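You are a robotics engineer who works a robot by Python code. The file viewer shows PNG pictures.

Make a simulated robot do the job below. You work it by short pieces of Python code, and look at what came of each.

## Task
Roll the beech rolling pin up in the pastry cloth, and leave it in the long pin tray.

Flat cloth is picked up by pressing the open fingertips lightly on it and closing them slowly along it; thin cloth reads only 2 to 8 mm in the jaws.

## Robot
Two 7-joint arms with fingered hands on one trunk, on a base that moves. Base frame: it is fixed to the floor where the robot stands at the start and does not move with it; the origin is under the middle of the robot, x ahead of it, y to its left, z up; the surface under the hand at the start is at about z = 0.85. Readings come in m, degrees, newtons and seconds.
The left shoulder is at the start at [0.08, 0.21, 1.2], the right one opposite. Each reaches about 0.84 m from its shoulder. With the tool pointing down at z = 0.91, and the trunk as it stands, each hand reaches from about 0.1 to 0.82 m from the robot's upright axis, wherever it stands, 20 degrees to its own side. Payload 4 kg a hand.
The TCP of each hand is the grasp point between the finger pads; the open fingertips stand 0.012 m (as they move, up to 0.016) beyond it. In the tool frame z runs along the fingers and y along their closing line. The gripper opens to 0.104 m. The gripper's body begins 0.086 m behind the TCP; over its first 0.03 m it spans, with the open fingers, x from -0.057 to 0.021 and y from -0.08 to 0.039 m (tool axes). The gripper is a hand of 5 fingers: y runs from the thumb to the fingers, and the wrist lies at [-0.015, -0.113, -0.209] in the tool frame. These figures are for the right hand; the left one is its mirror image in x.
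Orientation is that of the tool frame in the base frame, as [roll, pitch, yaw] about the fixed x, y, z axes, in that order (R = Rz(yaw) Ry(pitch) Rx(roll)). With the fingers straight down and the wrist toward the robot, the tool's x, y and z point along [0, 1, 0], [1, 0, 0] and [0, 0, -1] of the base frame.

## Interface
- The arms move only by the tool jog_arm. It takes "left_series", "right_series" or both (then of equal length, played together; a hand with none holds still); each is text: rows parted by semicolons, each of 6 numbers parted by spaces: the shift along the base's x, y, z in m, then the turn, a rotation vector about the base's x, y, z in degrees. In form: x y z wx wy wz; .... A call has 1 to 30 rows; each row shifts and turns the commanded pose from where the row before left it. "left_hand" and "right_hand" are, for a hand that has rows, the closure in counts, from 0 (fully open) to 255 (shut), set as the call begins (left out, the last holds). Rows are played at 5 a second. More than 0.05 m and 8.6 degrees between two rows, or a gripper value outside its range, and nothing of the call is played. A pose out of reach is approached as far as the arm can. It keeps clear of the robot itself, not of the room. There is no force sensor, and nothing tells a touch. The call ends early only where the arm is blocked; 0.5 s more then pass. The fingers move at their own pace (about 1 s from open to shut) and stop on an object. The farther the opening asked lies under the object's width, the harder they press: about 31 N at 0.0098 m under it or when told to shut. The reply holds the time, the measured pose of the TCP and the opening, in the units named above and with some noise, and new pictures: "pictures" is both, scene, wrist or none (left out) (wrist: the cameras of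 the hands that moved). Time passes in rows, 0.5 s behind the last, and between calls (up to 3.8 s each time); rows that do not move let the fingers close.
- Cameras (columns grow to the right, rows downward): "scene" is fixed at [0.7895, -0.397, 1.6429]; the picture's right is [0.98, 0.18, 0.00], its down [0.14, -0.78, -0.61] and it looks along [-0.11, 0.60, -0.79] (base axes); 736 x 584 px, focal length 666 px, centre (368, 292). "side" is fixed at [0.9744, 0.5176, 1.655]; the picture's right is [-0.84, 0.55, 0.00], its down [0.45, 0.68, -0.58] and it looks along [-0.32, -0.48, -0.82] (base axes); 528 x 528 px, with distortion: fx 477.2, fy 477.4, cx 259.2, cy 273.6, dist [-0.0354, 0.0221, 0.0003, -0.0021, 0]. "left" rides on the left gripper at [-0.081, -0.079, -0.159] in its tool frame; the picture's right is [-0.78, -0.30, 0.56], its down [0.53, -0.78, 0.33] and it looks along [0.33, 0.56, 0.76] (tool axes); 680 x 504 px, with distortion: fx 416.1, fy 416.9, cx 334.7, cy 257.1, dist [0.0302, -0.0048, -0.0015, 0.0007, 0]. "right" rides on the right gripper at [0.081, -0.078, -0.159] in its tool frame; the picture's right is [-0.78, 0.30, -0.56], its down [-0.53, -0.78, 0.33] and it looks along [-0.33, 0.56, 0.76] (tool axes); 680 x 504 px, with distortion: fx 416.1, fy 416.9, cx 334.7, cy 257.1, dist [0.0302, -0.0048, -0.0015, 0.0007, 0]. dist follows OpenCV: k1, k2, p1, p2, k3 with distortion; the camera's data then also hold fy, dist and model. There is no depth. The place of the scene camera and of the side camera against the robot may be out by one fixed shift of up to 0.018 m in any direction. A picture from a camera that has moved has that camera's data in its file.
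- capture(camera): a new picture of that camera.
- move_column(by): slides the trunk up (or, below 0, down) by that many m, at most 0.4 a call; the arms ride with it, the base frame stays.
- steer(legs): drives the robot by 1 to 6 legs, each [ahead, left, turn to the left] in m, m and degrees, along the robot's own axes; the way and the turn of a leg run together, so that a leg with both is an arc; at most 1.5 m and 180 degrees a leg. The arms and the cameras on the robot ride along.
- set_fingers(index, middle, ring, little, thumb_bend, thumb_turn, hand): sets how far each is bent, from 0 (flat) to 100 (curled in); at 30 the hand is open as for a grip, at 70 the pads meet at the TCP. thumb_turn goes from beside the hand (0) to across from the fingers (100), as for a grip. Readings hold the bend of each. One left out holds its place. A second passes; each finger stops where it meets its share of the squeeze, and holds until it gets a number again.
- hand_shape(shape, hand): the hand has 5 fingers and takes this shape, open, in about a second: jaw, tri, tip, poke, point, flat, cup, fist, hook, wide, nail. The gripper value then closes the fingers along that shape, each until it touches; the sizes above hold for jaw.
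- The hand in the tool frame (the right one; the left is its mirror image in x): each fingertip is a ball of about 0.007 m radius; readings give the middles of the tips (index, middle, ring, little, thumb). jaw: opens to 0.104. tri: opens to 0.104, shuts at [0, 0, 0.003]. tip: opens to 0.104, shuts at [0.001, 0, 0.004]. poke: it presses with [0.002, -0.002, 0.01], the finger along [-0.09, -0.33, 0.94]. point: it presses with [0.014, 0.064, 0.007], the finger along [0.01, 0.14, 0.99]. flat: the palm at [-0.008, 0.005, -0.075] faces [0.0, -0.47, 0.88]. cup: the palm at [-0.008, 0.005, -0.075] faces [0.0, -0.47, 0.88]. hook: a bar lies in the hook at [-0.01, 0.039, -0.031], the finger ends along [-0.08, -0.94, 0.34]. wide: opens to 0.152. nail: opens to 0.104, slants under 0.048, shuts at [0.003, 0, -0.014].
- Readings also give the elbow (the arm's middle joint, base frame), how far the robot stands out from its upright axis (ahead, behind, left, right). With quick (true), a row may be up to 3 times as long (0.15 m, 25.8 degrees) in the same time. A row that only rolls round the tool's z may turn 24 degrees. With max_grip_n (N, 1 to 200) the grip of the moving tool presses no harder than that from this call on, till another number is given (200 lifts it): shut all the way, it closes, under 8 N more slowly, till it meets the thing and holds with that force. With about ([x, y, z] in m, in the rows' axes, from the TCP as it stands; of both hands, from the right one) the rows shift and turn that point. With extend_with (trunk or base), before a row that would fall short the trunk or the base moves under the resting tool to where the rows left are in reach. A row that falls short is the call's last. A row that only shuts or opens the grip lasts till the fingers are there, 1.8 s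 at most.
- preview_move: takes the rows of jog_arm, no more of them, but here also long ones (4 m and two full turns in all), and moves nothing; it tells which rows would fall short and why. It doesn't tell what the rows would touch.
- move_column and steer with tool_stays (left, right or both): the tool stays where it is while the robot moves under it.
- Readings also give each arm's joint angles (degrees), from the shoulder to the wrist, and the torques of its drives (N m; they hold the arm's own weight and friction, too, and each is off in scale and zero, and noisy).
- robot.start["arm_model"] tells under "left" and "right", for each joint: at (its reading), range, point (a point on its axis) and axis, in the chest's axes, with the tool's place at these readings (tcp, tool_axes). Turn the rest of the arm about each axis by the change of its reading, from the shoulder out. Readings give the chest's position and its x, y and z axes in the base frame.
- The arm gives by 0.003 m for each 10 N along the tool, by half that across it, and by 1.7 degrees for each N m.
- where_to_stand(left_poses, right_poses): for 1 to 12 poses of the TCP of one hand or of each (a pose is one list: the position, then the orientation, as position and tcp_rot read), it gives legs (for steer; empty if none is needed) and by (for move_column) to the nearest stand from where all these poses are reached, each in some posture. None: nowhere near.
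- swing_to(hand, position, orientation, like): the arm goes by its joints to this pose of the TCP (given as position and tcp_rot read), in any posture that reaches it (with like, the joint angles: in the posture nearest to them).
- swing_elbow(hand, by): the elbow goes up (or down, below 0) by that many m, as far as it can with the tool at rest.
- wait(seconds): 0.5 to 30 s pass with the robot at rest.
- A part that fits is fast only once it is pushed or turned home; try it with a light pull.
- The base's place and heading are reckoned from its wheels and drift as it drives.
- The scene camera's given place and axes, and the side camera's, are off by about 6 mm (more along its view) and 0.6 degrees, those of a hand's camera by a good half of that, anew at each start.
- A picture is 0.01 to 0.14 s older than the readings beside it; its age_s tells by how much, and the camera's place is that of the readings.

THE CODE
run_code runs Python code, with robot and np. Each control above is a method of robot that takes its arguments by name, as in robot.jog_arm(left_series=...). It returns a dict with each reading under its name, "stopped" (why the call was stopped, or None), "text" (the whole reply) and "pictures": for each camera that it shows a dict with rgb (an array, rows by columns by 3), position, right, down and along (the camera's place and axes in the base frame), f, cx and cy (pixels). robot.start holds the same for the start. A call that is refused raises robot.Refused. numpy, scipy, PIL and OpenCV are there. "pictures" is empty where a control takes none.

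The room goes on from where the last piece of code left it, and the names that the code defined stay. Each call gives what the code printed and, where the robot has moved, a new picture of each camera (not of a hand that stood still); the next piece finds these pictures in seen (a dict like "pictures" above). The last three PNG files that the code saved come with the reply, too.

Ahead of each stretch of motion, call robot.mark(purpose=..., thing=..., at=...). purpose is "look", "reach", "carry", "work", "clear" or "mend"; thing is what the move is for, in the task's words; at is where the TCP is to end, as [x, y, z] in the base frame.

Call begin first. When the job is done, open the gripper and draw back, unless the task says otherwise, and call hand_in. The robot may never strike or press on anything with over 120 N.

Request:
begin()

```text
The code runs in /workdir/runs/start0.
time: 0.0
left_position: [0.5291, 0.2662, 1.1618]
left_tcp_rot: [-179.9, 0.0, 90.0]
left_finger_gap: 0.1038
left_shape: jaw
left_bend: [30.0, 30.0, 30.0, 30.0, 30.0, 97.0]
left_fingertips: [[-0.006, 0.0581, 0.0031], [0.0116, 0.0591, 0.0044], [0.0286, 0.06, 0.0005], [0.0417, 0.0574, -0.0193], [0.0009, -0.0589, 0.0019]]
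left_joint angles: [36.6, 76.8, -30.6, 93.7, 46.0, -115.5, 21.4]
left_joint torques: [0.7, 15.06, 4.45, 1.06, -0.2, 0.81, -0.02]
left_elbow: [0.3038, 0.3889, 1.1173]
right_position: [0.5674, -0.1723, 1.1302]
right_tcp_rot: [-179.8, -0.1, 90.0]
right_finger_gap: 0.1034
right_shape: jaw
right_bend: [30.0, 30.0, 30.0, 30.0, 30.0, 97.0]
right_fingertips: [[0.0064, 0.0584, 0.0032], [-0.0118, 0.0591, 0.0043], [-0.0276, 0.0597, -0.0006], [-0.043, 0.0567, -0.0179], [-0.0004, -0.059, 0.0025]]
right_joint angles: [14.4, 69.4, -23.8, 89.8, 23.2, -115.5, 20.1]
right_joint torques: [0.03, 9.7, 1.68, 1.83, -0.37, 0.79, -0.03]
right_elbow: [0.3426, -0.29, 1.0778]
trunk travel left (down, up): [-0.575, 0.265]
robot x, y, heading: [0.0015, -0.0019, 0.1]
stands out: [0.644, 0.27, 0.464, 0.35]
chest position: [0.0037, 0.0009, 1.2001]
chest axes: [[1.0, 0.0, -0.0031], [0.0, 1.0, -0.0004], [0.0031, 0.0004, 1.0]]
at 0 s; pictures: scene, right, left, side
```

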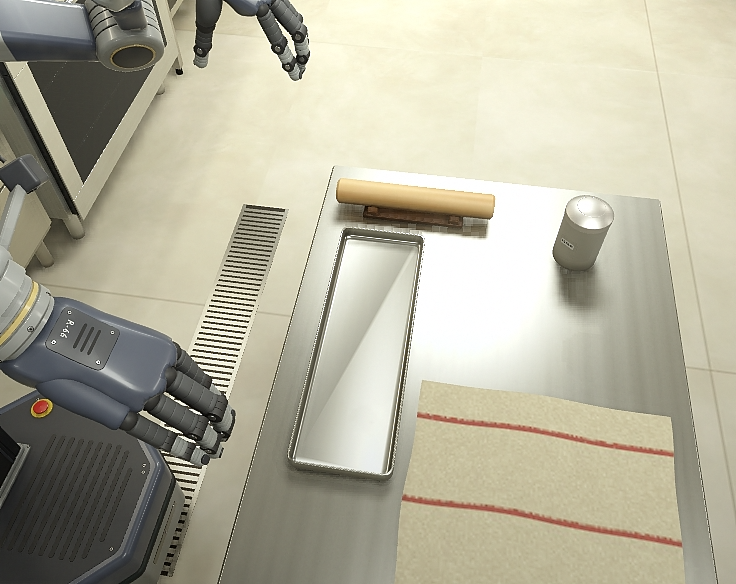

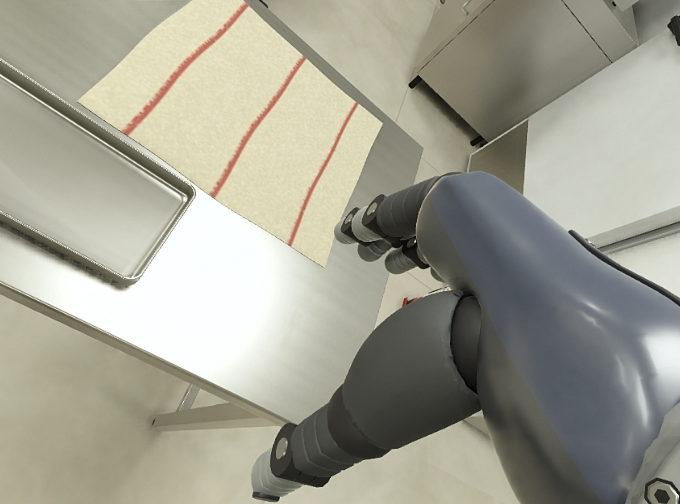

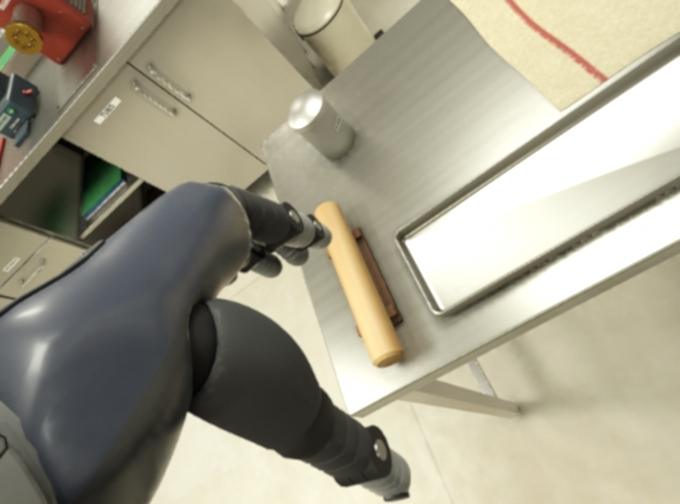

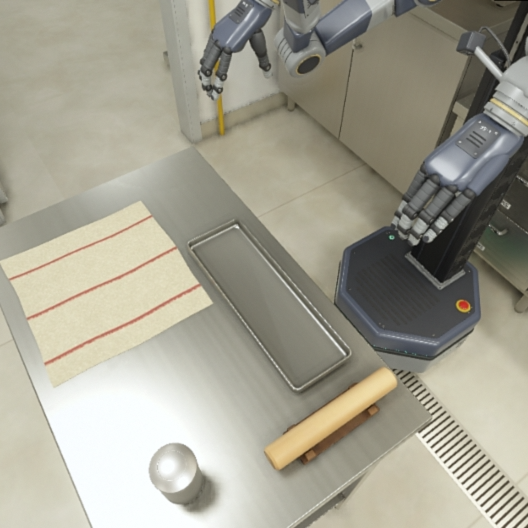

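```python
import numpy as np, cv2
from PIL import Image
S=robot.start
print(S.keys())
for k,v in S['pictures'].items():
    print(k,{a:(b if a!='rgb' else b.shape) for a,b in v.items()})
print(S['arm_model'])
for k,v in S['pictures'].items():
    im=Image.fromarray(v['rgb']); im.save(f'start_{k}.png')
Image.fromarray(S['pictures']['scene']['rgb']).resize((1472,1168),Image.LANCZOS).save('a.png')
Image.fromarray(S['pictures']['side']['rgb']).resize((1584,1584),Image.LANCZOS).save('b.png')
```

```text
dict_keys(['stopped', 'text', 'time', 'left_position', 'left_tcp_rot', 'left_finger_gap', 'left_shape', 'left_bend', 'left_fingertips', 'left_joint angles', 'left_joint torques', 'left_elbow', 'right_position', 'right_tcp_rot', 'right_finger_gap', 'right_shape', 'right_bend', 'right_fingertips', 'right_joint angles', 'right_joint torques', 'right_elbow', 'trunk travel left (down, up)', 'robot x, y, heading', 'stands out', 'chest position', 'chest axes', 'pictures', 'arm_model'])
scene {'position': array([ 0.7895, -0.397 ,  1.6429]), 'right': array([0.9844, 0.1761, 0.    ]), 'down': array([ 0.1396, -0.7803, -0.6096]), 'along': array([-0.1073,  0.6001, -0.7927]), 'f': 666.0, 'cx': 368.0, 'cy': 292.0, 'age_s': 0.063, 'rgb': (584, 736, 3)}
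right {'position': array([ 0.4893, -0.0922,  1.2879]), 'right': array([ 0.2978, -0.7764,  0.5555]), 'down': array([-0.7774, -0.535 , -0.3309]), 'along': array([ 0.5541, -0.3333, -0.7628]), 'f': 416.1, 'cx': 334.7, 'cy': 257.1, 'fy': 416.9, 'dist': array([ 0.0302, -0.0048, -0.0015,  0.0007,  0.    ]), 'model': 'radial', 'age_s': 0.03, 'rgb': (504, 680, 3)}
left {'position': array([0.4507, 0.1864, 1.3217]), 'right': array([-0.2965, -0.7763, -0.5563]), 'down': array([-0.7779,  0.5342, -0.3309]), 'along': array([ 0.5541,  0.3346, -0.7623]), 'f': 416.1, 'cx': 334.7, 'cy': 257.1, 'fy': 416.9, 'dist': array([ 0.0302, -0.0048, -0.0015,  0.0007,  0.    ]), 'model': 'radial', 'age_s': 0.016, 'rgb': (504, 680, 3)}
side {'position': array([0.9744, 0.5176, 1.655 ]), 'right': array([-0.8365,  0.548 ,  0.    ]), 'down': array([ 0.4468,  0.682 , -0.5791]), 'along': array([-0.3173, -0.4844, -0.8153]), 'f': 477.2, 'cx': 259.2, 'cy': 273.6, 'fy': 477.4, 'dist': array([-0.0354,  0.0221,  0.0003, -0.0021,  0.    ]), 'model': 'radial', 'age_s': 0.098, 'rgb': (528, 528, 3)}
{'left': {'at': [36.63, 76.8, -30.64, 93.71, 45.99, -115.52, 21.36], 'range': [[-107.0, 107.0], [-66.0, 124.0], [-147.0, 147.0], [2.0, 147.0], [-164.0, 164.0], [-115.0, 115.0], [-172.0, 172.0]], 'point': [[0.076, 0.2095, 0.0704], [0.0762, 0.2095, 0.0004], [0.1466, 0.2618, -0.0199], [0.3017, 0.3896, -0.0841], [0.3246, 0.3468, 0.0011], [0.4077, 0.2797, 0.1749], [0.4501, 0.2797, 0.1192]], 'axis': [[-0.0031, -0.0004, 1.0], [0.5967, -0.8025, 0.0015], [-0.782, -0.581, 0.2257], [0.4215, -0.7597, -0.4951], [-0.4075, 0.329, -0.8518], [-0.2897, -0.9312, -0.2211], [-0.6059, -0.0004, 0.7955]], 'slides': [False, False, False, False, False, False, False], 'tcp': [0.5223, 0.2648, -0.0337], 'tool_axes': [[0.0, 1.0, 0.0005], [1.0, 0.0, 0.0052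], [0.0052, 0.0005, -1.0]]}, 'right': {'at': [14.37, 69.4, -23.75, 89.77, 23.2, -115.53, 20.08], 'range': [[-107.0, 107.0], [-66.0, 124.0], [-147.0, 147.0], [2.0, 147.0], [-164.0, 164.0], [-115.0, 115.0], [-172.0, 172.0]], 'point': [[0.076, -0.2105, 0.0703], [0.0762, -0.2105, 0.0003], [0.1579, -0.2314, -0.0312], [0.3404, -0.2863, -0.1216], [0.3619, -0.252, -0.0323], [0.4462, -0.189, 0.1424], [0.4886, -0.1889, 0.0868]], 'axis': [[0.0031, 0.0004, -1.0], [-0.2481, -0.9687, -0.0012], [0.9079, -0.2321, -0.3491], [-0.091, -0.922, 0.3763], [0.4129, 0.3089, 0.8568], [0.2733, -0.9394, 0.207], [0.606, 0.001, -0.7955]], 'slides': [False, False, False, False, False, False, False], 'tcp': [0.5607, -0.1737, -0.0662], 'tool_axes': [[-0.0002, 1.0, 0.0011], [1.0, 0.0002, 0.0052], [0.0052, 0.0011, -1.0]]}}
at 0 s; pictures: start_side.png, a.png, b.png
```

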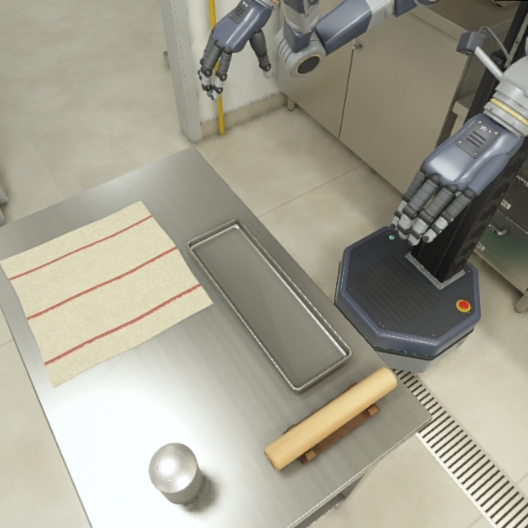

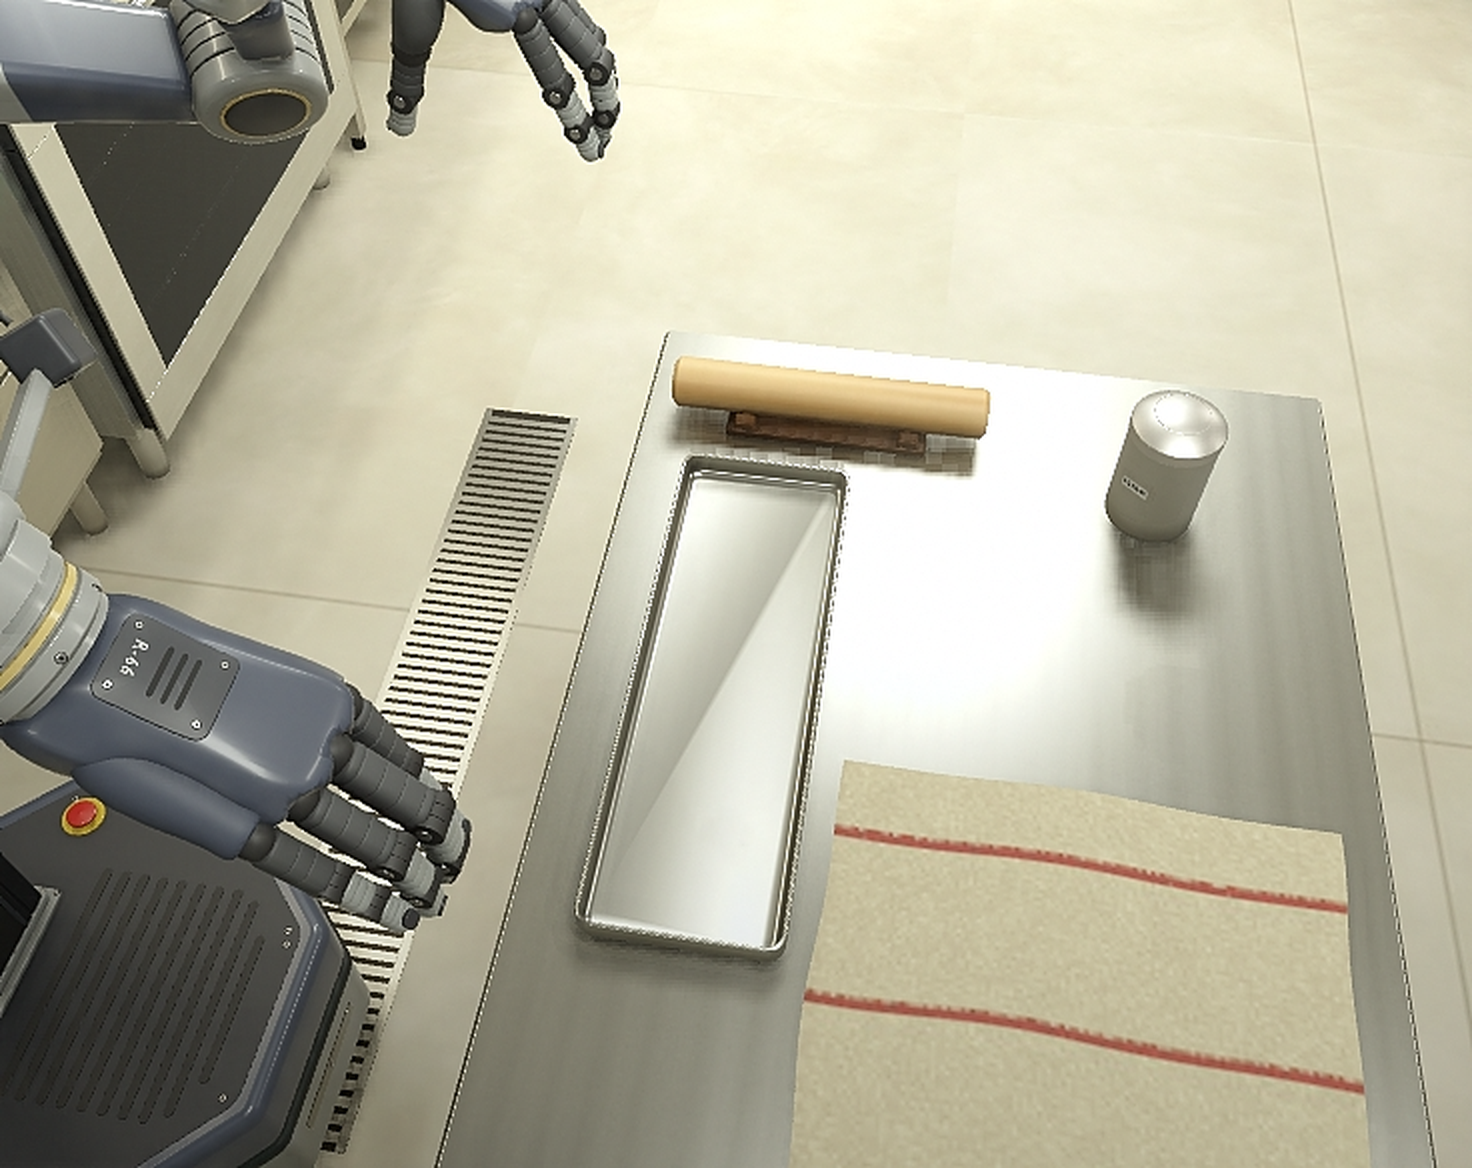

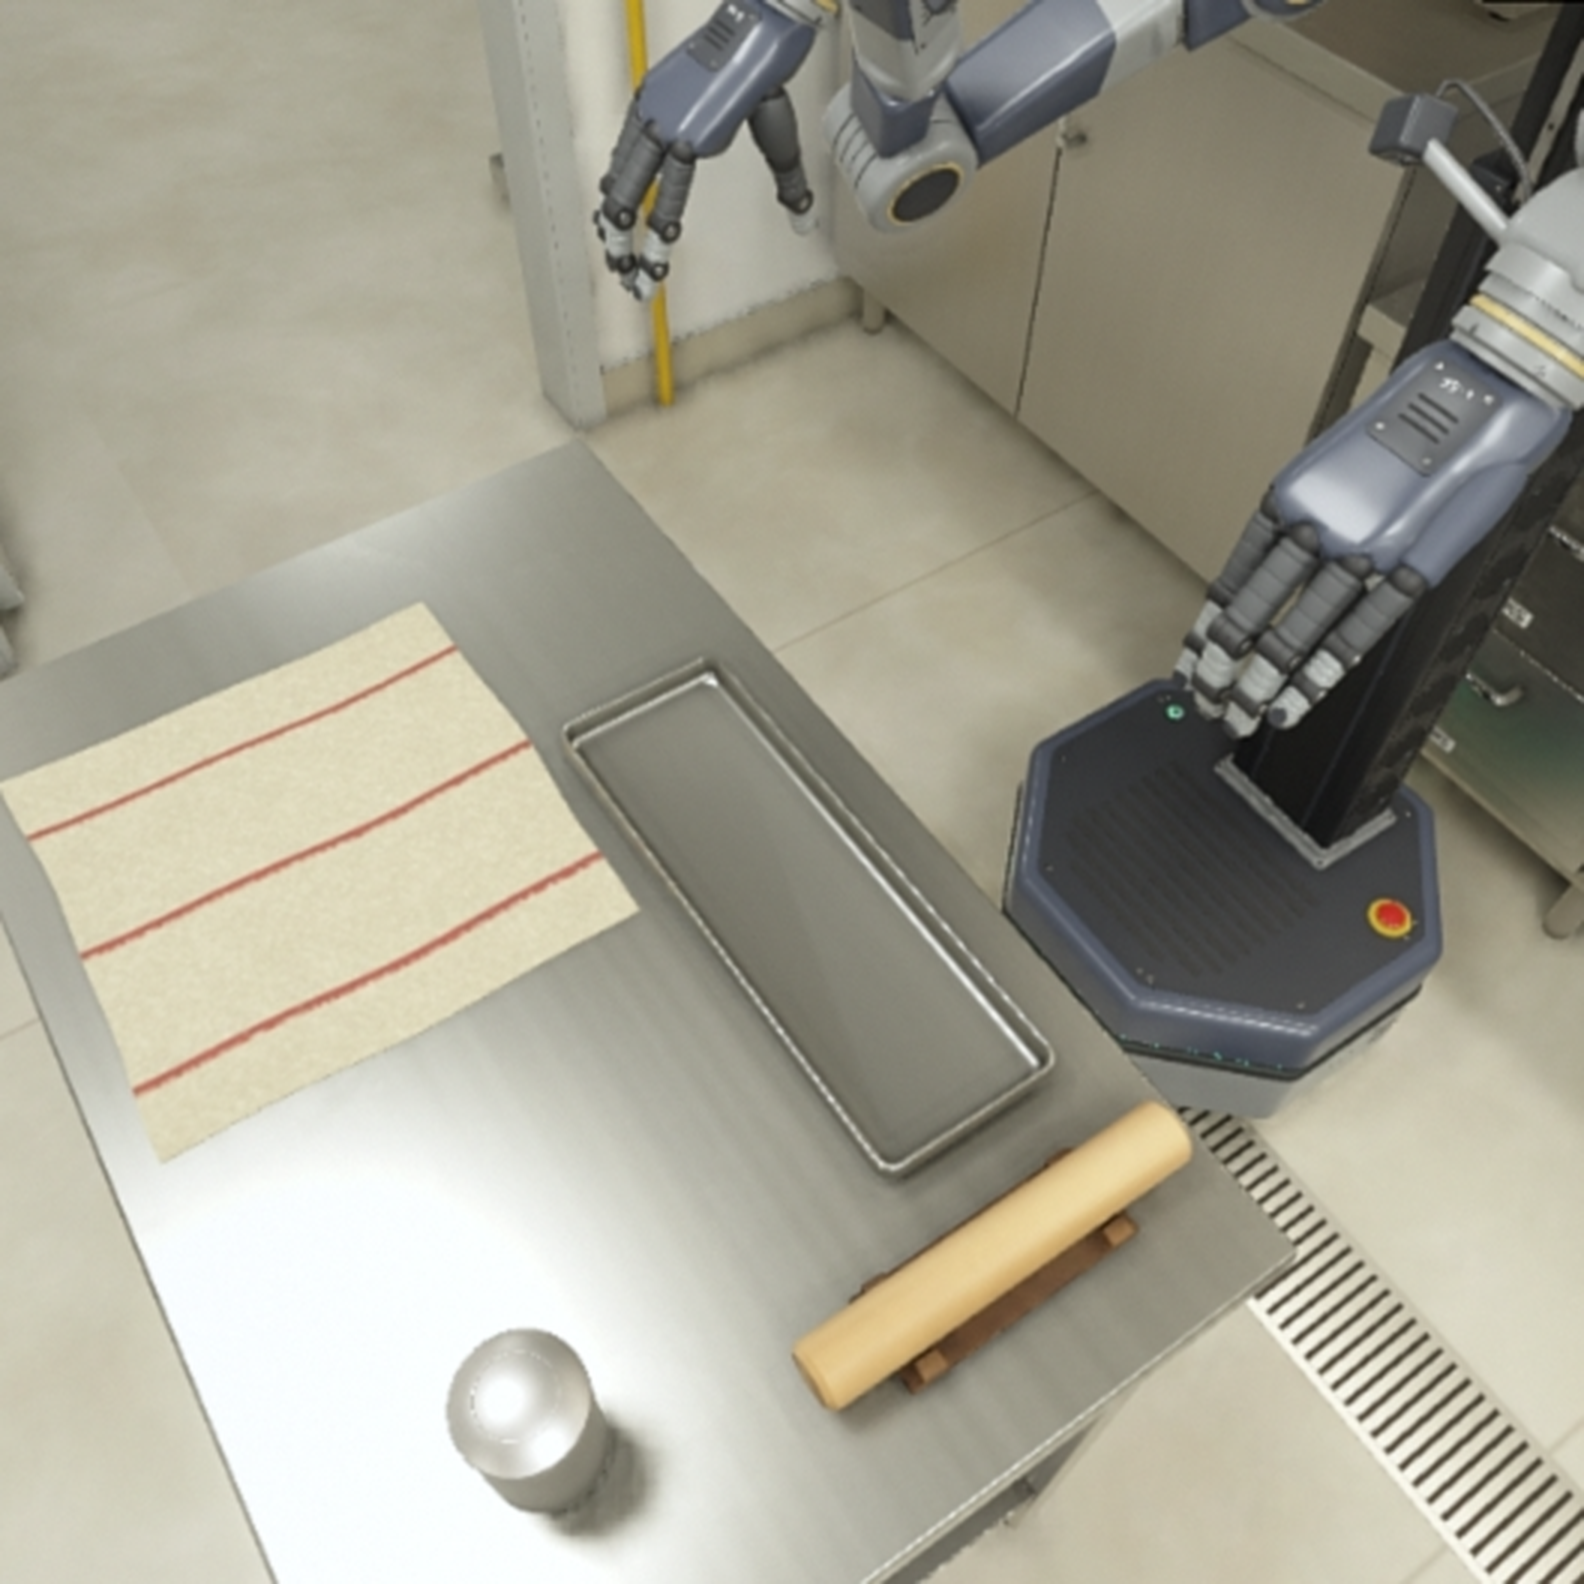

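```python
from scipy.spatial.transform import Rotation as Rot
P0=S['pictures']
def K(c): return np.array([[c['f'],0,c['cx']],[0,c.get('fy',c['f']),c['cy']],[0,0,1.]])
def ray(c,u,v):
    d=np.array(c.get('dist',np.zeros(5)),float)
    p=cv2.undistortPoints(np.array([[[u,v]]],float),K(c),d)[0,0]
    r=p[0]*np.array(c['right'])+p[1]*np.array(c['down'])+np.array(c['along'])
    return np.array(c['position'],float),r/np.linalg.norm(r)
def onz(c,u,v,z):
    o,r=ray(c,u,v); return o+r*(z-o[2])/r[2]
def proj(c,p):
    p=np.atleast_2d(np.array(p,float))-c['position']
    q=np.stack([p@c['right'],p@c['down'],p@c['along']],1)
    uv,_=cv2.projectPoints(q,np.zeros(3),np.zeros(3),K(c),np.array(c.get('dist',np.zeros(5)),float))
    return uv[:,0]
def tri(obs):
    A=np.zeros((3,3));b=np.zeros(3)
    rs=[ray(*o) for o in obs]
    for o,r in rs:
        M=np.eye(3)-np.outer(r,r);A+=M;b+=M@o
    p=np.linalg.solve(A,b)
    return p,[round(float(np.linalg.norm(np.cross(p-o,r))),4) for o,r in rs]
np.set_printoptions(precision=4,suppress=True)
def crop(c,box,s,name,grid=20):
    from PIL import ImageDraw
    im=Image.fromarray(c['rgb']).crop(box).resize(((box[2]-box[0])*s,(box[3]-box[1])*s),Image.BICUBIC)
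    d=ImageDraw.Draw(im)
    if grid:
        for x in range((box[0]//grid+1)*grid,box[2],grid):
            d.line([((x-box[0]+.5)*s,0),((x-box[0]+.5)*s,8)],fill=(255,0,0));d.text(((x-box[0])*s,10),str(x),fill=(255,0,0))
        for y in range((box[1]//grid+1)*grid,box[3],grid):
            d.line([(0,(y-box[1]+.5)*s),(8,(y-box[1]+.5)*s)],fill=(255,0,0));d.text((10,(y-box[1])*s),str(y),fill=(255,0,0))
    im.save(name)
sc,sd,L,R=P0['scene'],P0['side'],P0['left'],P0['right']
print('cloth near-left',tri([(sc,422,380),(sd,213,303),(L,561,111),(R,78,100)]))
print('cloth near-left',tri([(sc,422,380),(sd,213,303)]),tri([(L,561,111),(R,78,100)]))
print('cloth far-left',tri([(sc,670.5,416.5),(sd,53.5,387)]))
print('cloth near-right',tri([(sd,140.5,200.5),(R,326,267)]))
print('cloth far-right',tri([(sd,-0.5,261),(R,383,123)]))
print('table corner near left',tri([(sc,333.5,166),(sd,432,417),(L,354,417)]))
Image.fromarray(R['rgb']).resize((1360,1008),Image.LANCZOS).save('a.png')
Image.fromarray(L['rgb']).resize((1360,1008),Image.LANCZOS).save('b.png')
```

```text
cloth near-left (array([0.7788, 0.0567, 0.8603]), [0.0047, 0.0017, 0.0039, 0.0013])
cloth near-left (array([0.7811, 0.0581, 0.8658]), [0.0004, 0.0004]) (array([0.7778, 0.0557, 0.858 ]), [0.0017, 0.0017])
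cloth far-left (array([1.0999, 0.0578, 0.871 ]), [0.001, 0.001])
cloth near-right (array([ 0.7798, -0.2738,  0.8606]), [0.0016, 0.0016])
cloth far-right (array([ 1.1011, -0.2779,  0.8577]), [0.0032, 0.0032])
table corner near left (array([0.5771, 0.4526, 0.8541]), [0.0072, 0.0034, 0.008])
at 0 s; pictures: a.png, b.png
```

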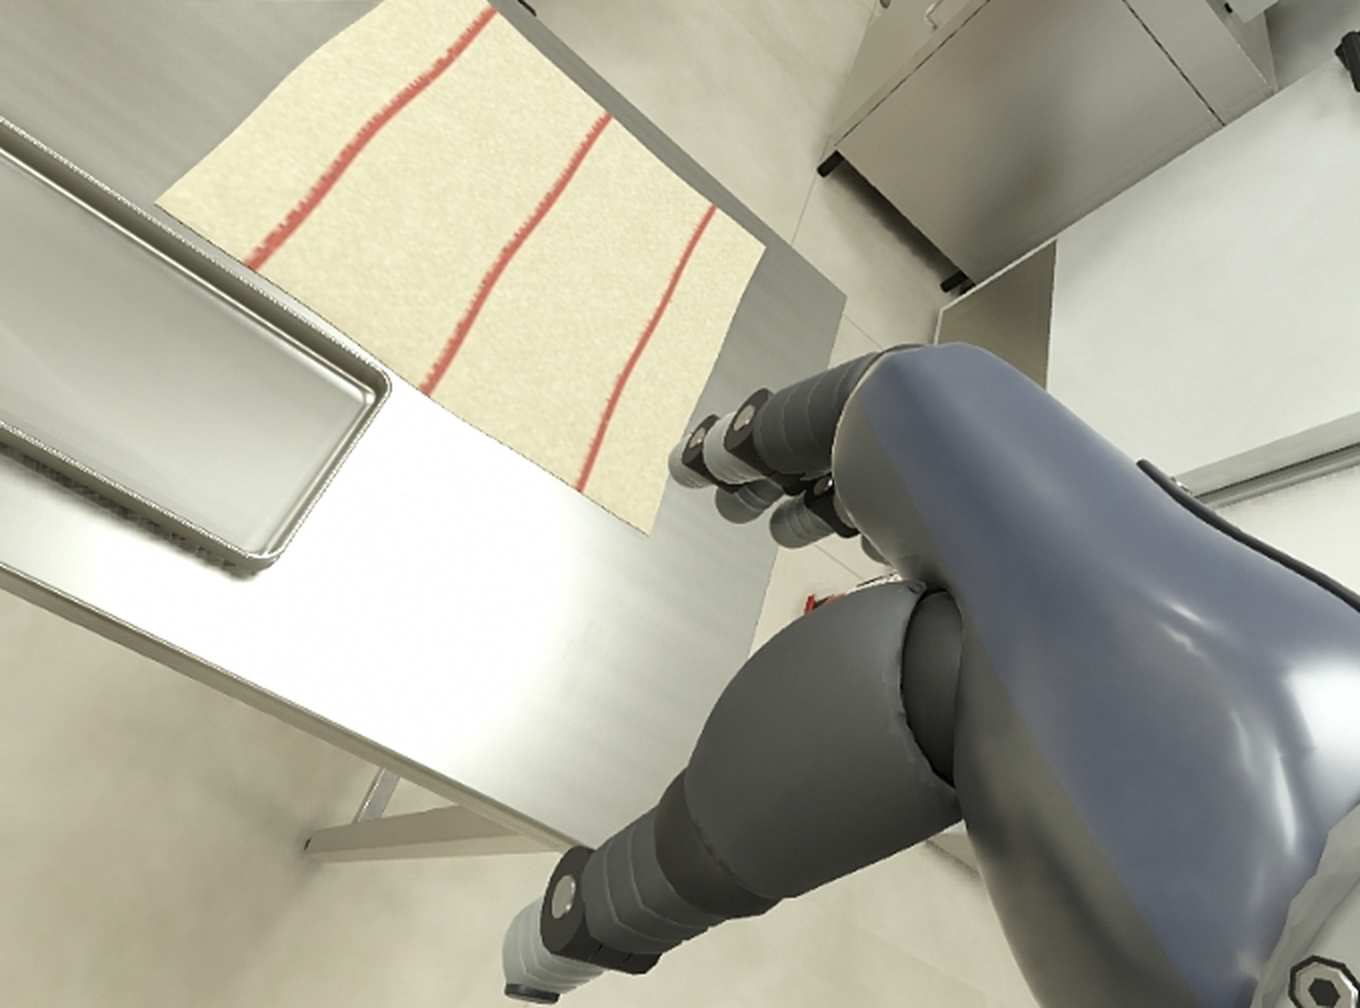

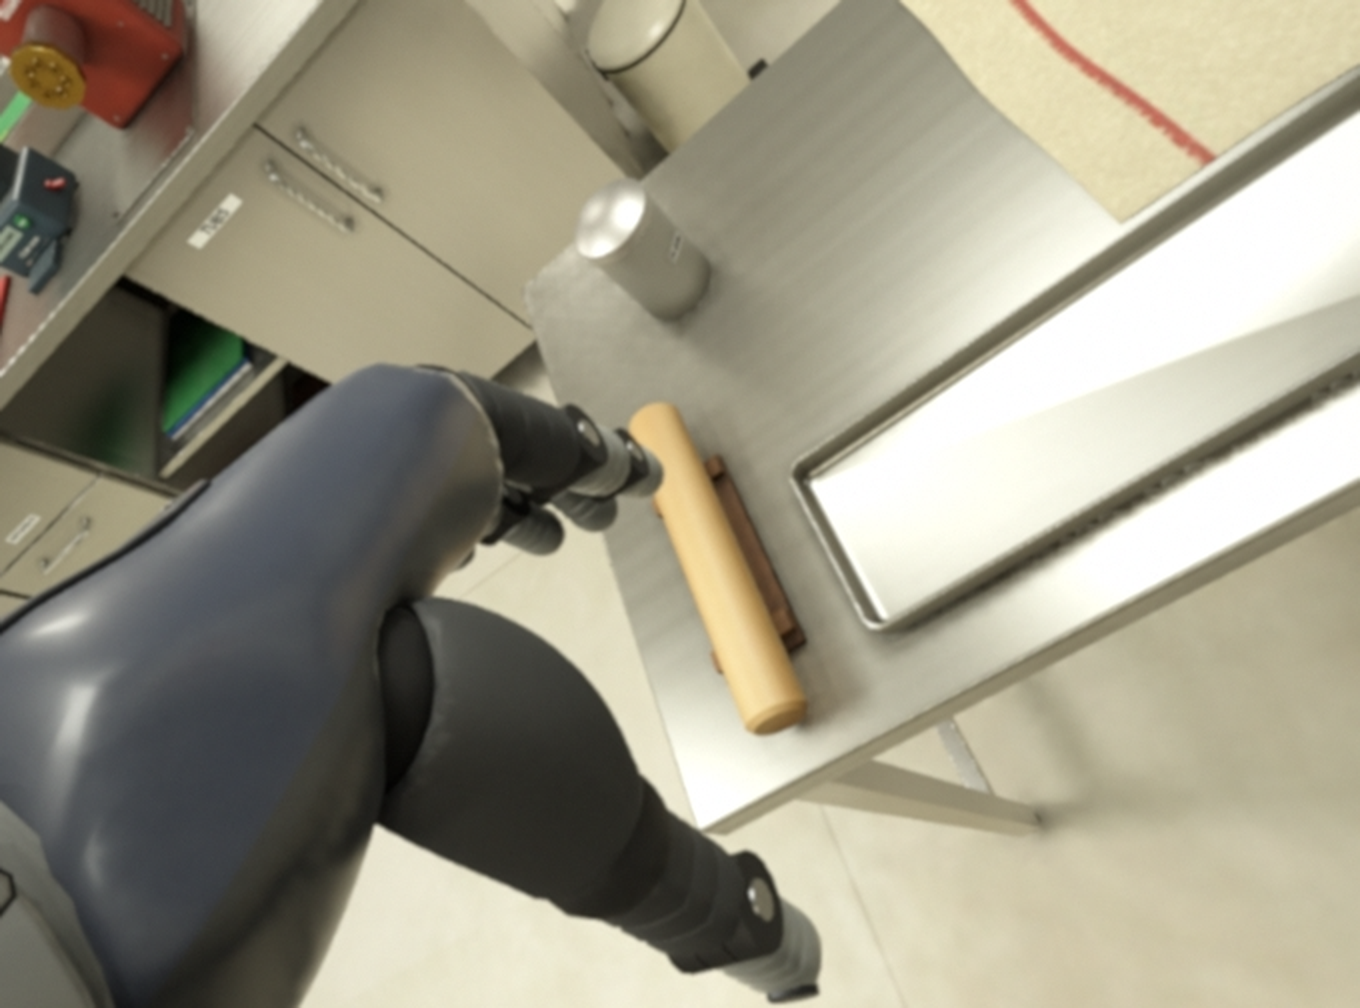

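```python
crop(sc,(320,160,520,260),7,'a.png')
crop(sd,(250,330,440,490),7,'b.png')
crop(L,(290,180,470,430),5,'c.png')
```

```text
at 0 s; pictures: a.png, b.png, c.png
```

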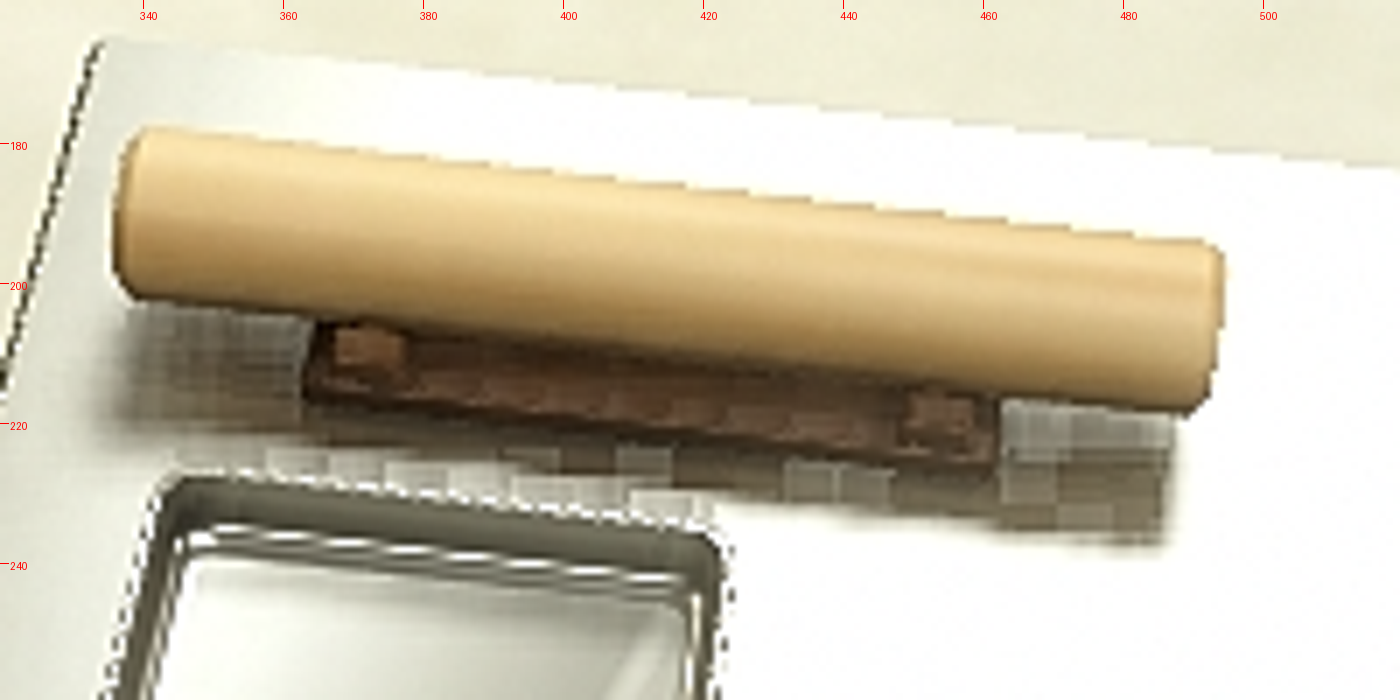

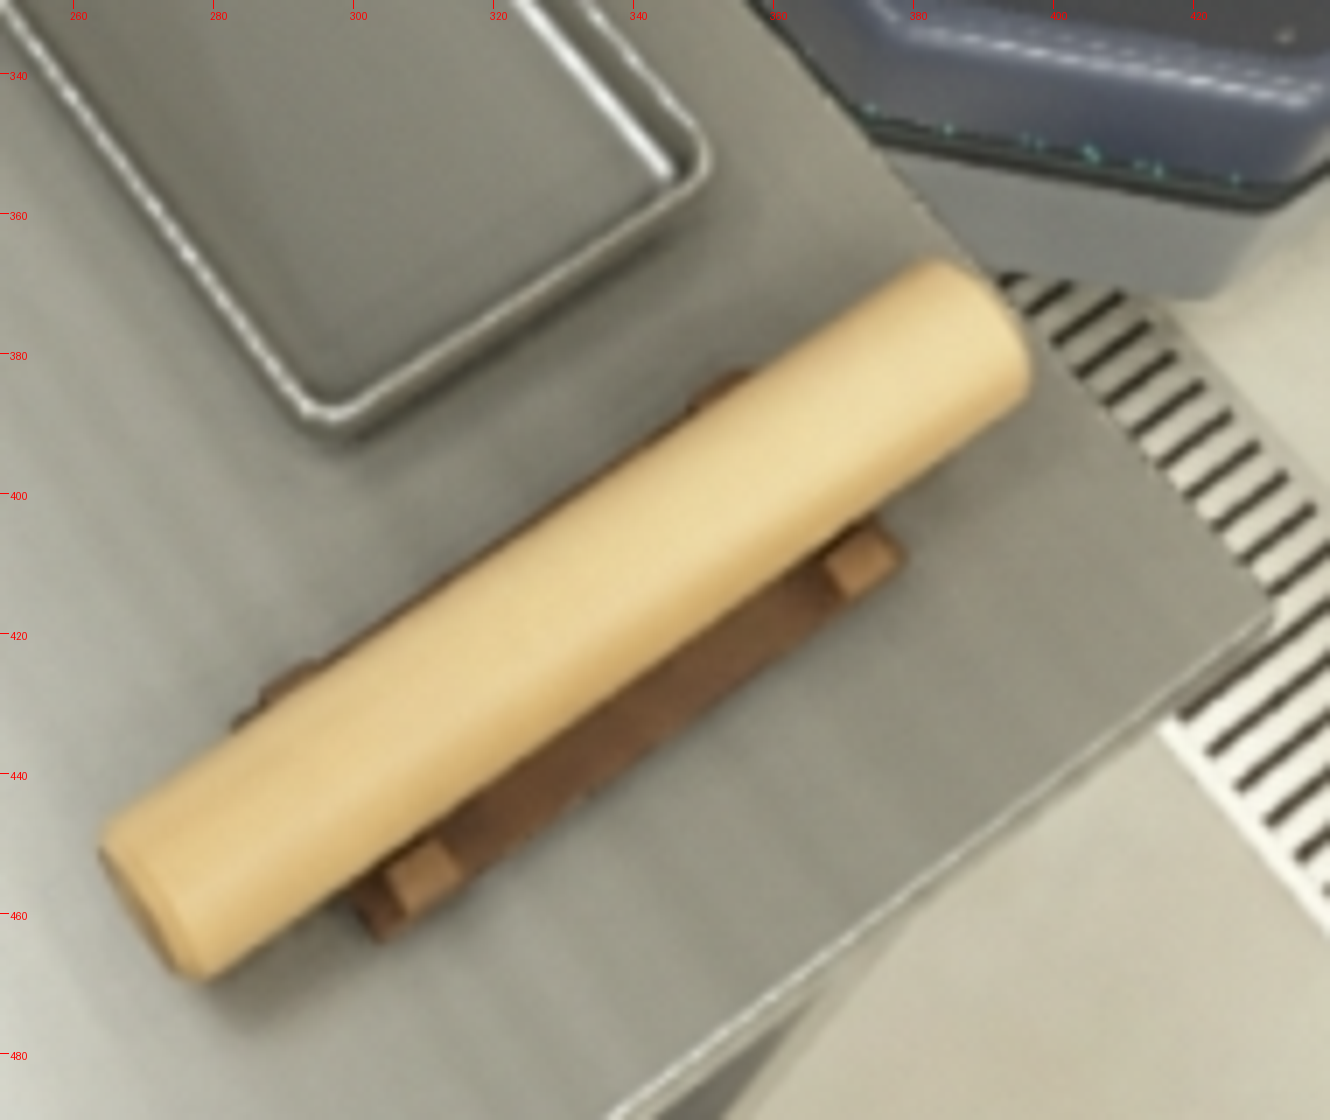

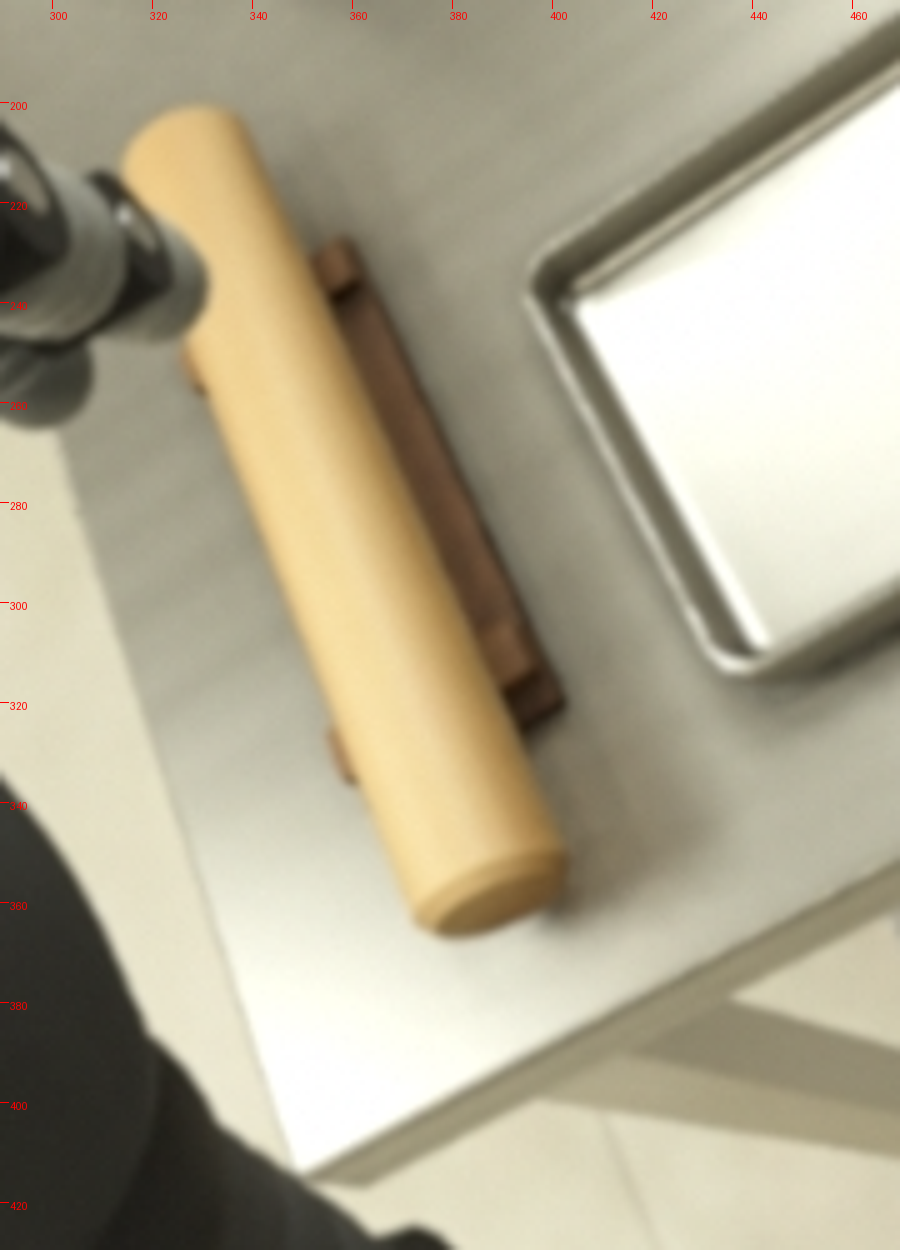

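```python
def pose(r,h):
    return np.array(r[h+'_position']),Rot.from_euler('xyz',r[h+'_tcp_rot'],degrees=True).as_matrix()
def tips(r,h):
    p,M=pose(r,h); return p+np.array(r[h+'_fingertips'])@M.T
from PIL import ImageDraw
def over(c,pts,box,s,name,rad=None):
    im=Image.fromarray(c['rgb']).crop(box).resize(((box[2]-box[0])*s,(box[3]-box[1])*s),Image.BICUBIC)
    d=ImageDraw.Draw(im)
    for i,(u,v) in enumerate(proj(c,pts)):
        x=(u-box[0]+.5)*s;y=(v-box[1]+.5)*s
        d.ellipse([x-3,y-3,x+3,y+3],fill=(255,0,0))
        if rad:
            rr=rad*c['f']/((np.array(pts[i])-c['position'])@c['along'])*s
            d.ellipse([x-rr,y-rr,x+rr,y+rr],outline=(0,255,0))
    if name: im.save(name)
    return im
T=np.vstack([tips(S,'left'),tips(S,'right')])
print(T)
a=over(sc,T,(180,0,330,100),6,None,0.007);b=over(sc,T,(120,380,270,480),6,None,0.007)
c=over(sd,T,(180,20,330,120),6,None,0.007);d=over(sd,T,(350,170,500,270),6,None,0.007)
W=Image.new('RGB',(1800,1200));W.paste(a,(0,0));W.paste(b,(900,0));W.paste(c,(0,600));W.paste(d,(900,600));W.save('a.png')
a=over(L,T,(200,170,360,300),5,None,0.007);b=over(L,T,(300,374,460,504),5,None,0.007)
c=over(R,T,(310,170,470,300),5,None,0.007);d=over(R,T,(220,374,380,504),5,None,0.007)
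W=Image.new('RGB',(1600,1300));W.paste(a,(0,0));W.paste(b,(800,0));W.paste(c,(0,650));W.paste(d,(800,650));W.save('b.png')
```

```text
[[ 0.5872  0.2602  1.1586]
 [ 0.5882  0.2778  1.1573]
 [ 0.5891  0.2948  1.1612]
 [ 0.5865  0.3079  1.181 ]
 [ 0.4702  0.2671  1.16  ]
 [ 0.6258 -0.1659  1.1268]
 [ 0.6265 -0.1841  1.1257]
 [ 0.6271 -0.1999  1.1305]
 [ 0.6242 -0.2153  1.1478]
 [ 0.5084 -0.1727  1.1279]]
Traceback (most recent call last):
  File "code4", line 24, in <module>
    c=over(R,T,(310,170,470,300),5,None,0.007);d=over(R,T,(220,374,380,504),5,None,0.007)
  File "code4", line 15, in over
    d.ellipse([x-rr,y-rr,x+rr,y+rr],outline=(0,255,0))
    ~~~~~~~~~^^^^^^^^^^^^^^^^^^^^^^^^^^^^^^^^^^^^^^^^^
ValueError: x1 must be greater than or equal to x0
at 0 s; pictures: a.png
```

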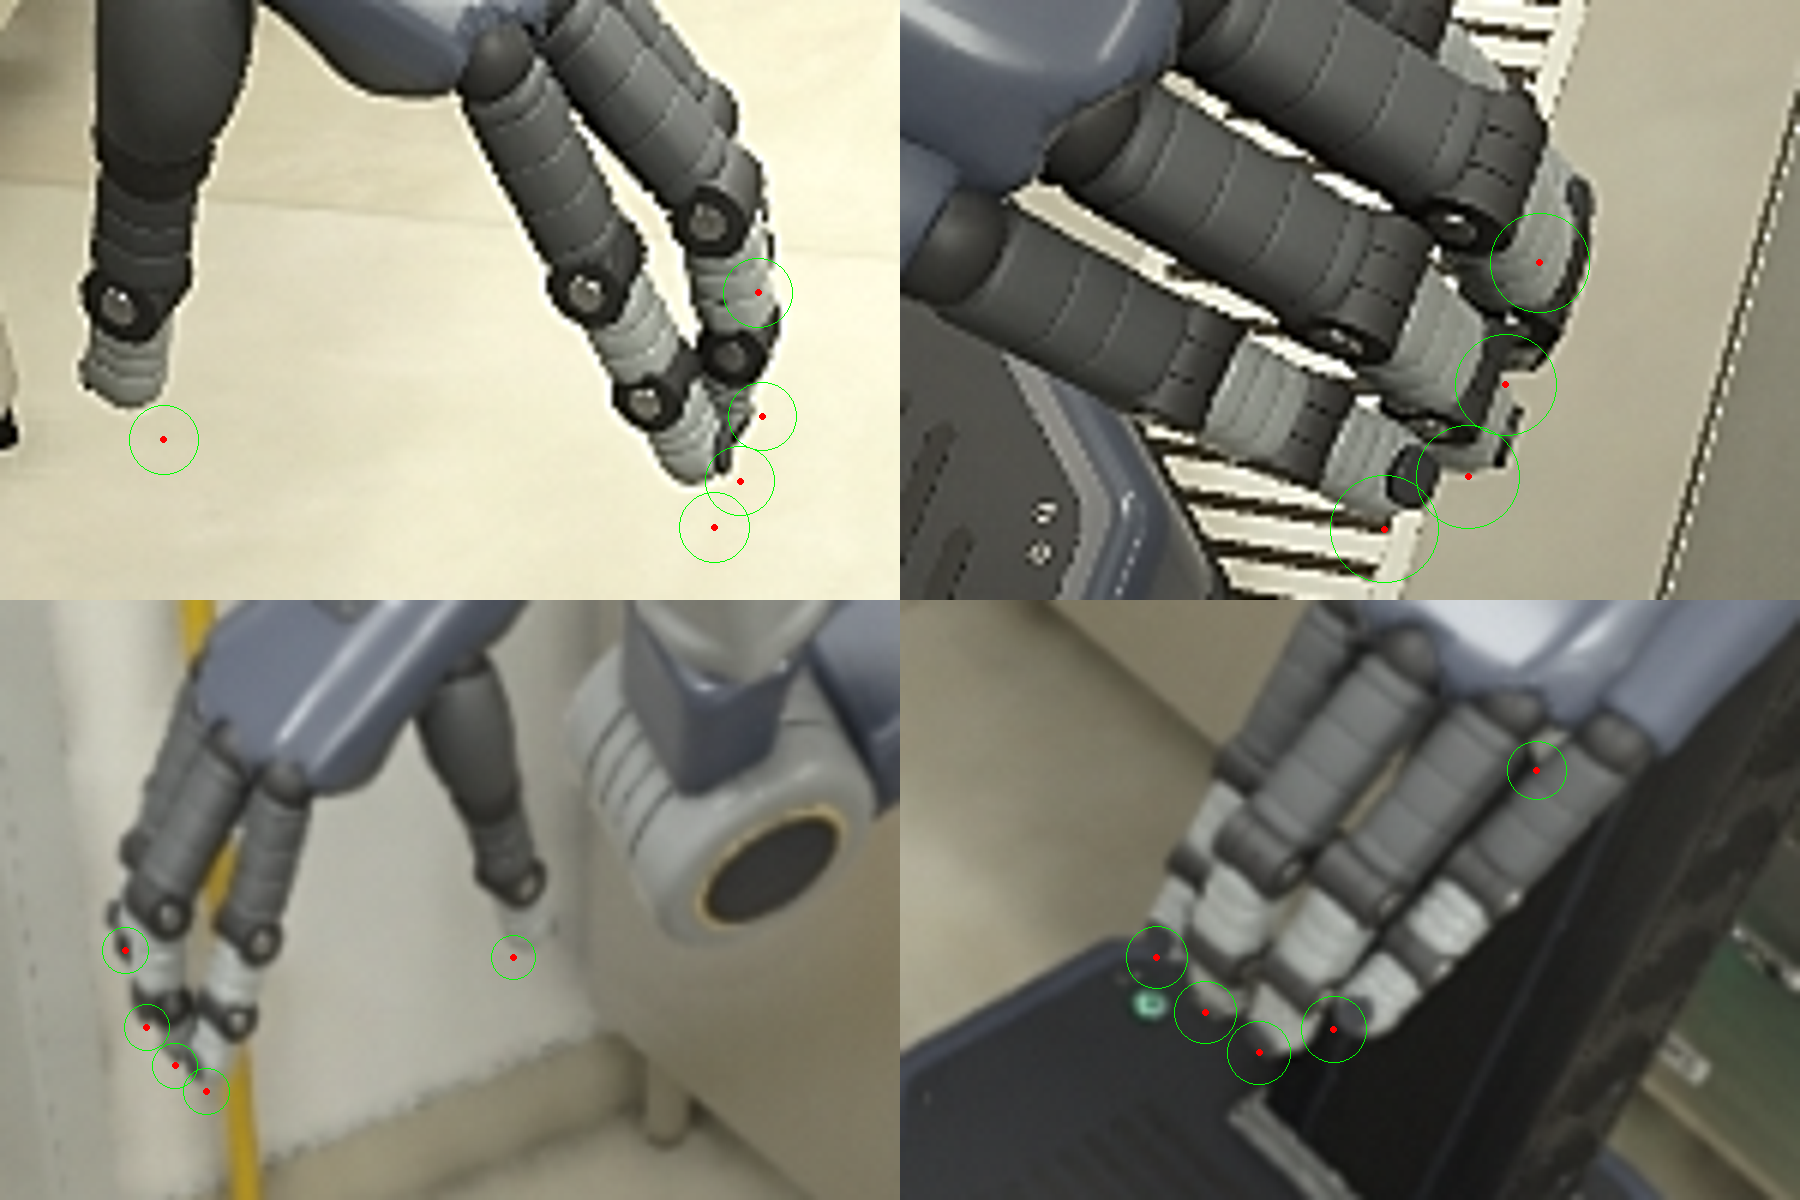

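```python
from scipy.optimize import least_squares
cams={'sc':sc,'sd':sd,'L':L,'R':R}
feat={
 'cNL':dict(sc=(422,380),sd=(213,303),L=(560.5,111),R=(77.5,101.3)),
 's1n':dict(sc=(417,414.5),sd=(200.5,284.7),L=(606.5,79.5),R=(124.5,134.5)),
 's2n':dict(sc=(402,497.3),sd=(176.7,247.3),R=(212.5,197)),
 's3n':dict(sd=(151.7,216),R=(290,245.5)),
 'cNR':dict(sd=(140.3,200.3),R=(325.5,267)),
 'cFL':dict(sc=(670.5,416.5),sd=(53.3,387)),
 's1f':dict(sc=(673.5,454.3),sd=(44.3,364),R=(246.5,4.5)),
 's2f':dict(sc=(681.7,544.3),sd=(27,319),R=(304.7,57.5)),
 's3f':dict(sd=(9,278.7),R=(357,103.5)),
 'cFR':dict(sd=(-0.5,261),R=(382.7,123)),
 'tNL':dict(sc=(333.3,165.7),sd=(430.7,416.3),L=(349.3,414.3)),
}
def px(box,s,x,y): return (box[0]+x/s-.5,box[1]+y/s-.5)
known=[('sc',T[4],px((180,0),6,125,368)),('sc',T[0],px((180,0),6,692,447)),('sc',T[8],px((120,380),6,482,478)),
('sd',T[9],px((180,20),6,527,322)),('sd',T[5],px((180,20),6,210,458)),('sd',T[3],px((350,170),6,470,408)),('sd',T[2],px((350,170),6,378,425))]
names=list(feat)
def adj(c,x):
    c=dict(c);Rm=Rot.from_rotvec(x[3:6]).as_matrix()
    c['position']=c['position']+x[:3]
    for k in('right','down','along'): c[k]=Rm@c[k]
    return c
def unpack(x):
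    sh=x[24:27]
    cs={}
    for i,k in enumerate(cams):
        xx=x[6*i:6*i+6].copy()
        if k in('sc','sd'): xx[:3]+=sh
        cs[k]=adj(cams[k],xx)
    return cs,x[27],x[28:].reshape(-1,3)
def res(x):
    cs,zt,pts=unpack(x);r=[]
    for n,p in zip(names,pts):
        for k,uv in feat[n].items(): r+=list((proj(cs[k],p)[0]-uv)/0.7)
        r.append((p[2]-zt-(0.0 if n[0]=='t' else 0.002))/0.001)
    for k,p,uv in known: r+=list((proj(cs[k],p)[0]-uv)/1.5)
    for i,k in enumerate(cams):
        f=1 if k in('sc','sd') else 0.55
        r+=list(x[6*i:6*i+3]/(0.004*f))+list(x[6*i+3:6*i+6]/np.radians(0.4*f))
    r+=list(x[24:27]/0.01)
    return np.array(r)
x0=np.concatenate([np.zeros(27),[0.85]]+[tri([(cams[k],*uv) for k,uv in feat[n].items()])[0] for n in names])
o=least_squares(res,x0,x_scale=0.01)
CS,zt,pts=unpack(o.x);XC=o.x.copy()
print(o.cost,zt,o.x[:27].reshape(-1,3))
for n,p in zip(names,pts):print(n,p)
print(np.round(o.fun,1))
sc2,sd2,L2,R2=[CS[k] for k in cams]
print('pin ends',tri([(sc2,336.7,189.5),(sd2,390,374.5),(L2,388.5,360)]),tri([(sc2,493.3,206.5),(sd2,269.5,459.5),(L2,326,208)]))
print('tray far-left',tri([(sc2,423,236),(sd2,295.5,389),(L2,396,234)]))
print('tray near-left',tri([(sc2,343,228),(sd2,350,352),(L2,436,313)]))
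print('tray far-right',tri([(sc2,389,476),(sd2,189,244),(R2,194,191)]))
print('tray near-right',tri([(sc2,290,459),(sd2,236,220),(R2,132,283)]))
print('table',onz(sc2,659.5,199,zt),onz(sd2,193,146,zt),onz(R2,423,148,zt))
print('shaker',onz(sc2,575,253,zt),tri([(sc2,589,210),(sd2,173,466),(L2,306,110)]))
```

```text
9.408829951329702 0.8485949877683593 [[-0.0014  0.0001 -0.0029]
 [-0.0029  0.0015 -0.0117]
 [ 0.0011 -0.0003  0.001 ]
 [ 0.0002 -0.0007  0.0043]
 [ 0.0011 -0.     -0.0019]
 [-0.0001 -0.0003  0.0004]
 [ 0.0006 -0.0013 -0.0016]
 [-0.0026 -0.     -0.0002]
 [-0.0022 -0.0013 -0.0122]]
cNL [0.7818 0.0546 0.8507]
s1n [0.7811 0.0022 0.8508]
s2n [ 0.7769 -0.1089  0.8507]
s3n [ 0.7818 -0.2206  0.8503]
cNR [ 0.7841 -0.2776  0.8508]
cFL [1.1024 0.0522 0.8509]
s1f [1.1011 0.0004 0.8505]
s2f [ 1.0984 -0.1104  0.8504]
s3f [ 1.1003 -0.2225  0.8503]
cFR [ 1.1047 -0.2792  0.8507]
tNL [0.5826 0.4505 0.8485]
[ 0.  -0.7 -0.1  0.7  0.  -0.5 -0.   0.7  0.1 -0.4 -0.  -0.3 -0.2 -0.2
  0.7  0.6 -0.1  0.2 -0.1  0.3 -0.1 -0.  -0.3 -0.2  0.2  0.1 -0.7 -0.1
 -0.3 -0.3 -0.4 -0.  -0.3  0.2  0.2 -0.3  0.2 -0.2  0.4  0.3  0.1 -0.1
  0.1 -0.   0.1  0.1 -0.1  0.2  0.  -0.  -0.6 -0.4 -0.1 -0.2  0.4  0.1
  0.5 -0.3 -0.3 -0.2 -0.1 -0.2  0.1  0.1  0.5 -0.2  0.8 -0.2  0.4 -0.3
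 -0.1  0.6  0.2 -0.1  0.6 -0.3  0.  -0.2  0.6  0.5  0.3 -1.2 -0.4  0.5
  0.4 -0.4  0.  -0.7 -0.4  0.2 -1.7  0.3 -0.1  0.2  0.  -0.1  0.6  0.5
 -0.  -0.9 -0.  -0.1  0.1  0.3 -0.6 -0.7 -0.7 -0.  -0.  -0.2 -0.1 -1.2]
pin ends (array([0.6068, 0.3614, 0.881 ]), [0.0006, 0.0005, 0.0006]) (array([0.8562, 0.365 , 0.8789]), [0.0002, 0.0002, 0.0003])
tray far-left (array([0.7539, 0.2911, 0.8711]), [0.0012, 0.0002, 0.0012])
tray near-left (array([0.6317, 0.2888, 0.8716]), [0.0011, 0.0013, 0.0012])
tray far-right (array([ 0.7574, -0.0899,  0.8676]), [0.0021, 0.0021, 0.0016])
tray near-right (array([ 0.6367, -0.0914,  0.867 ]), [0.0014, 0.0024, 0.0027])
table [1.1282 0.458  0.8486] [ 0.5913 -0.3805  0.8486] [ 1.1321 -0.3754  0.8486]
shaker [0.9885 0.3161 0.8486] (array([0.9841, 0.3123, 0.942 ]), [0.0029, 0.0017, 0.0031])
at 0 s; pictures: none, as the robot has not moved
```

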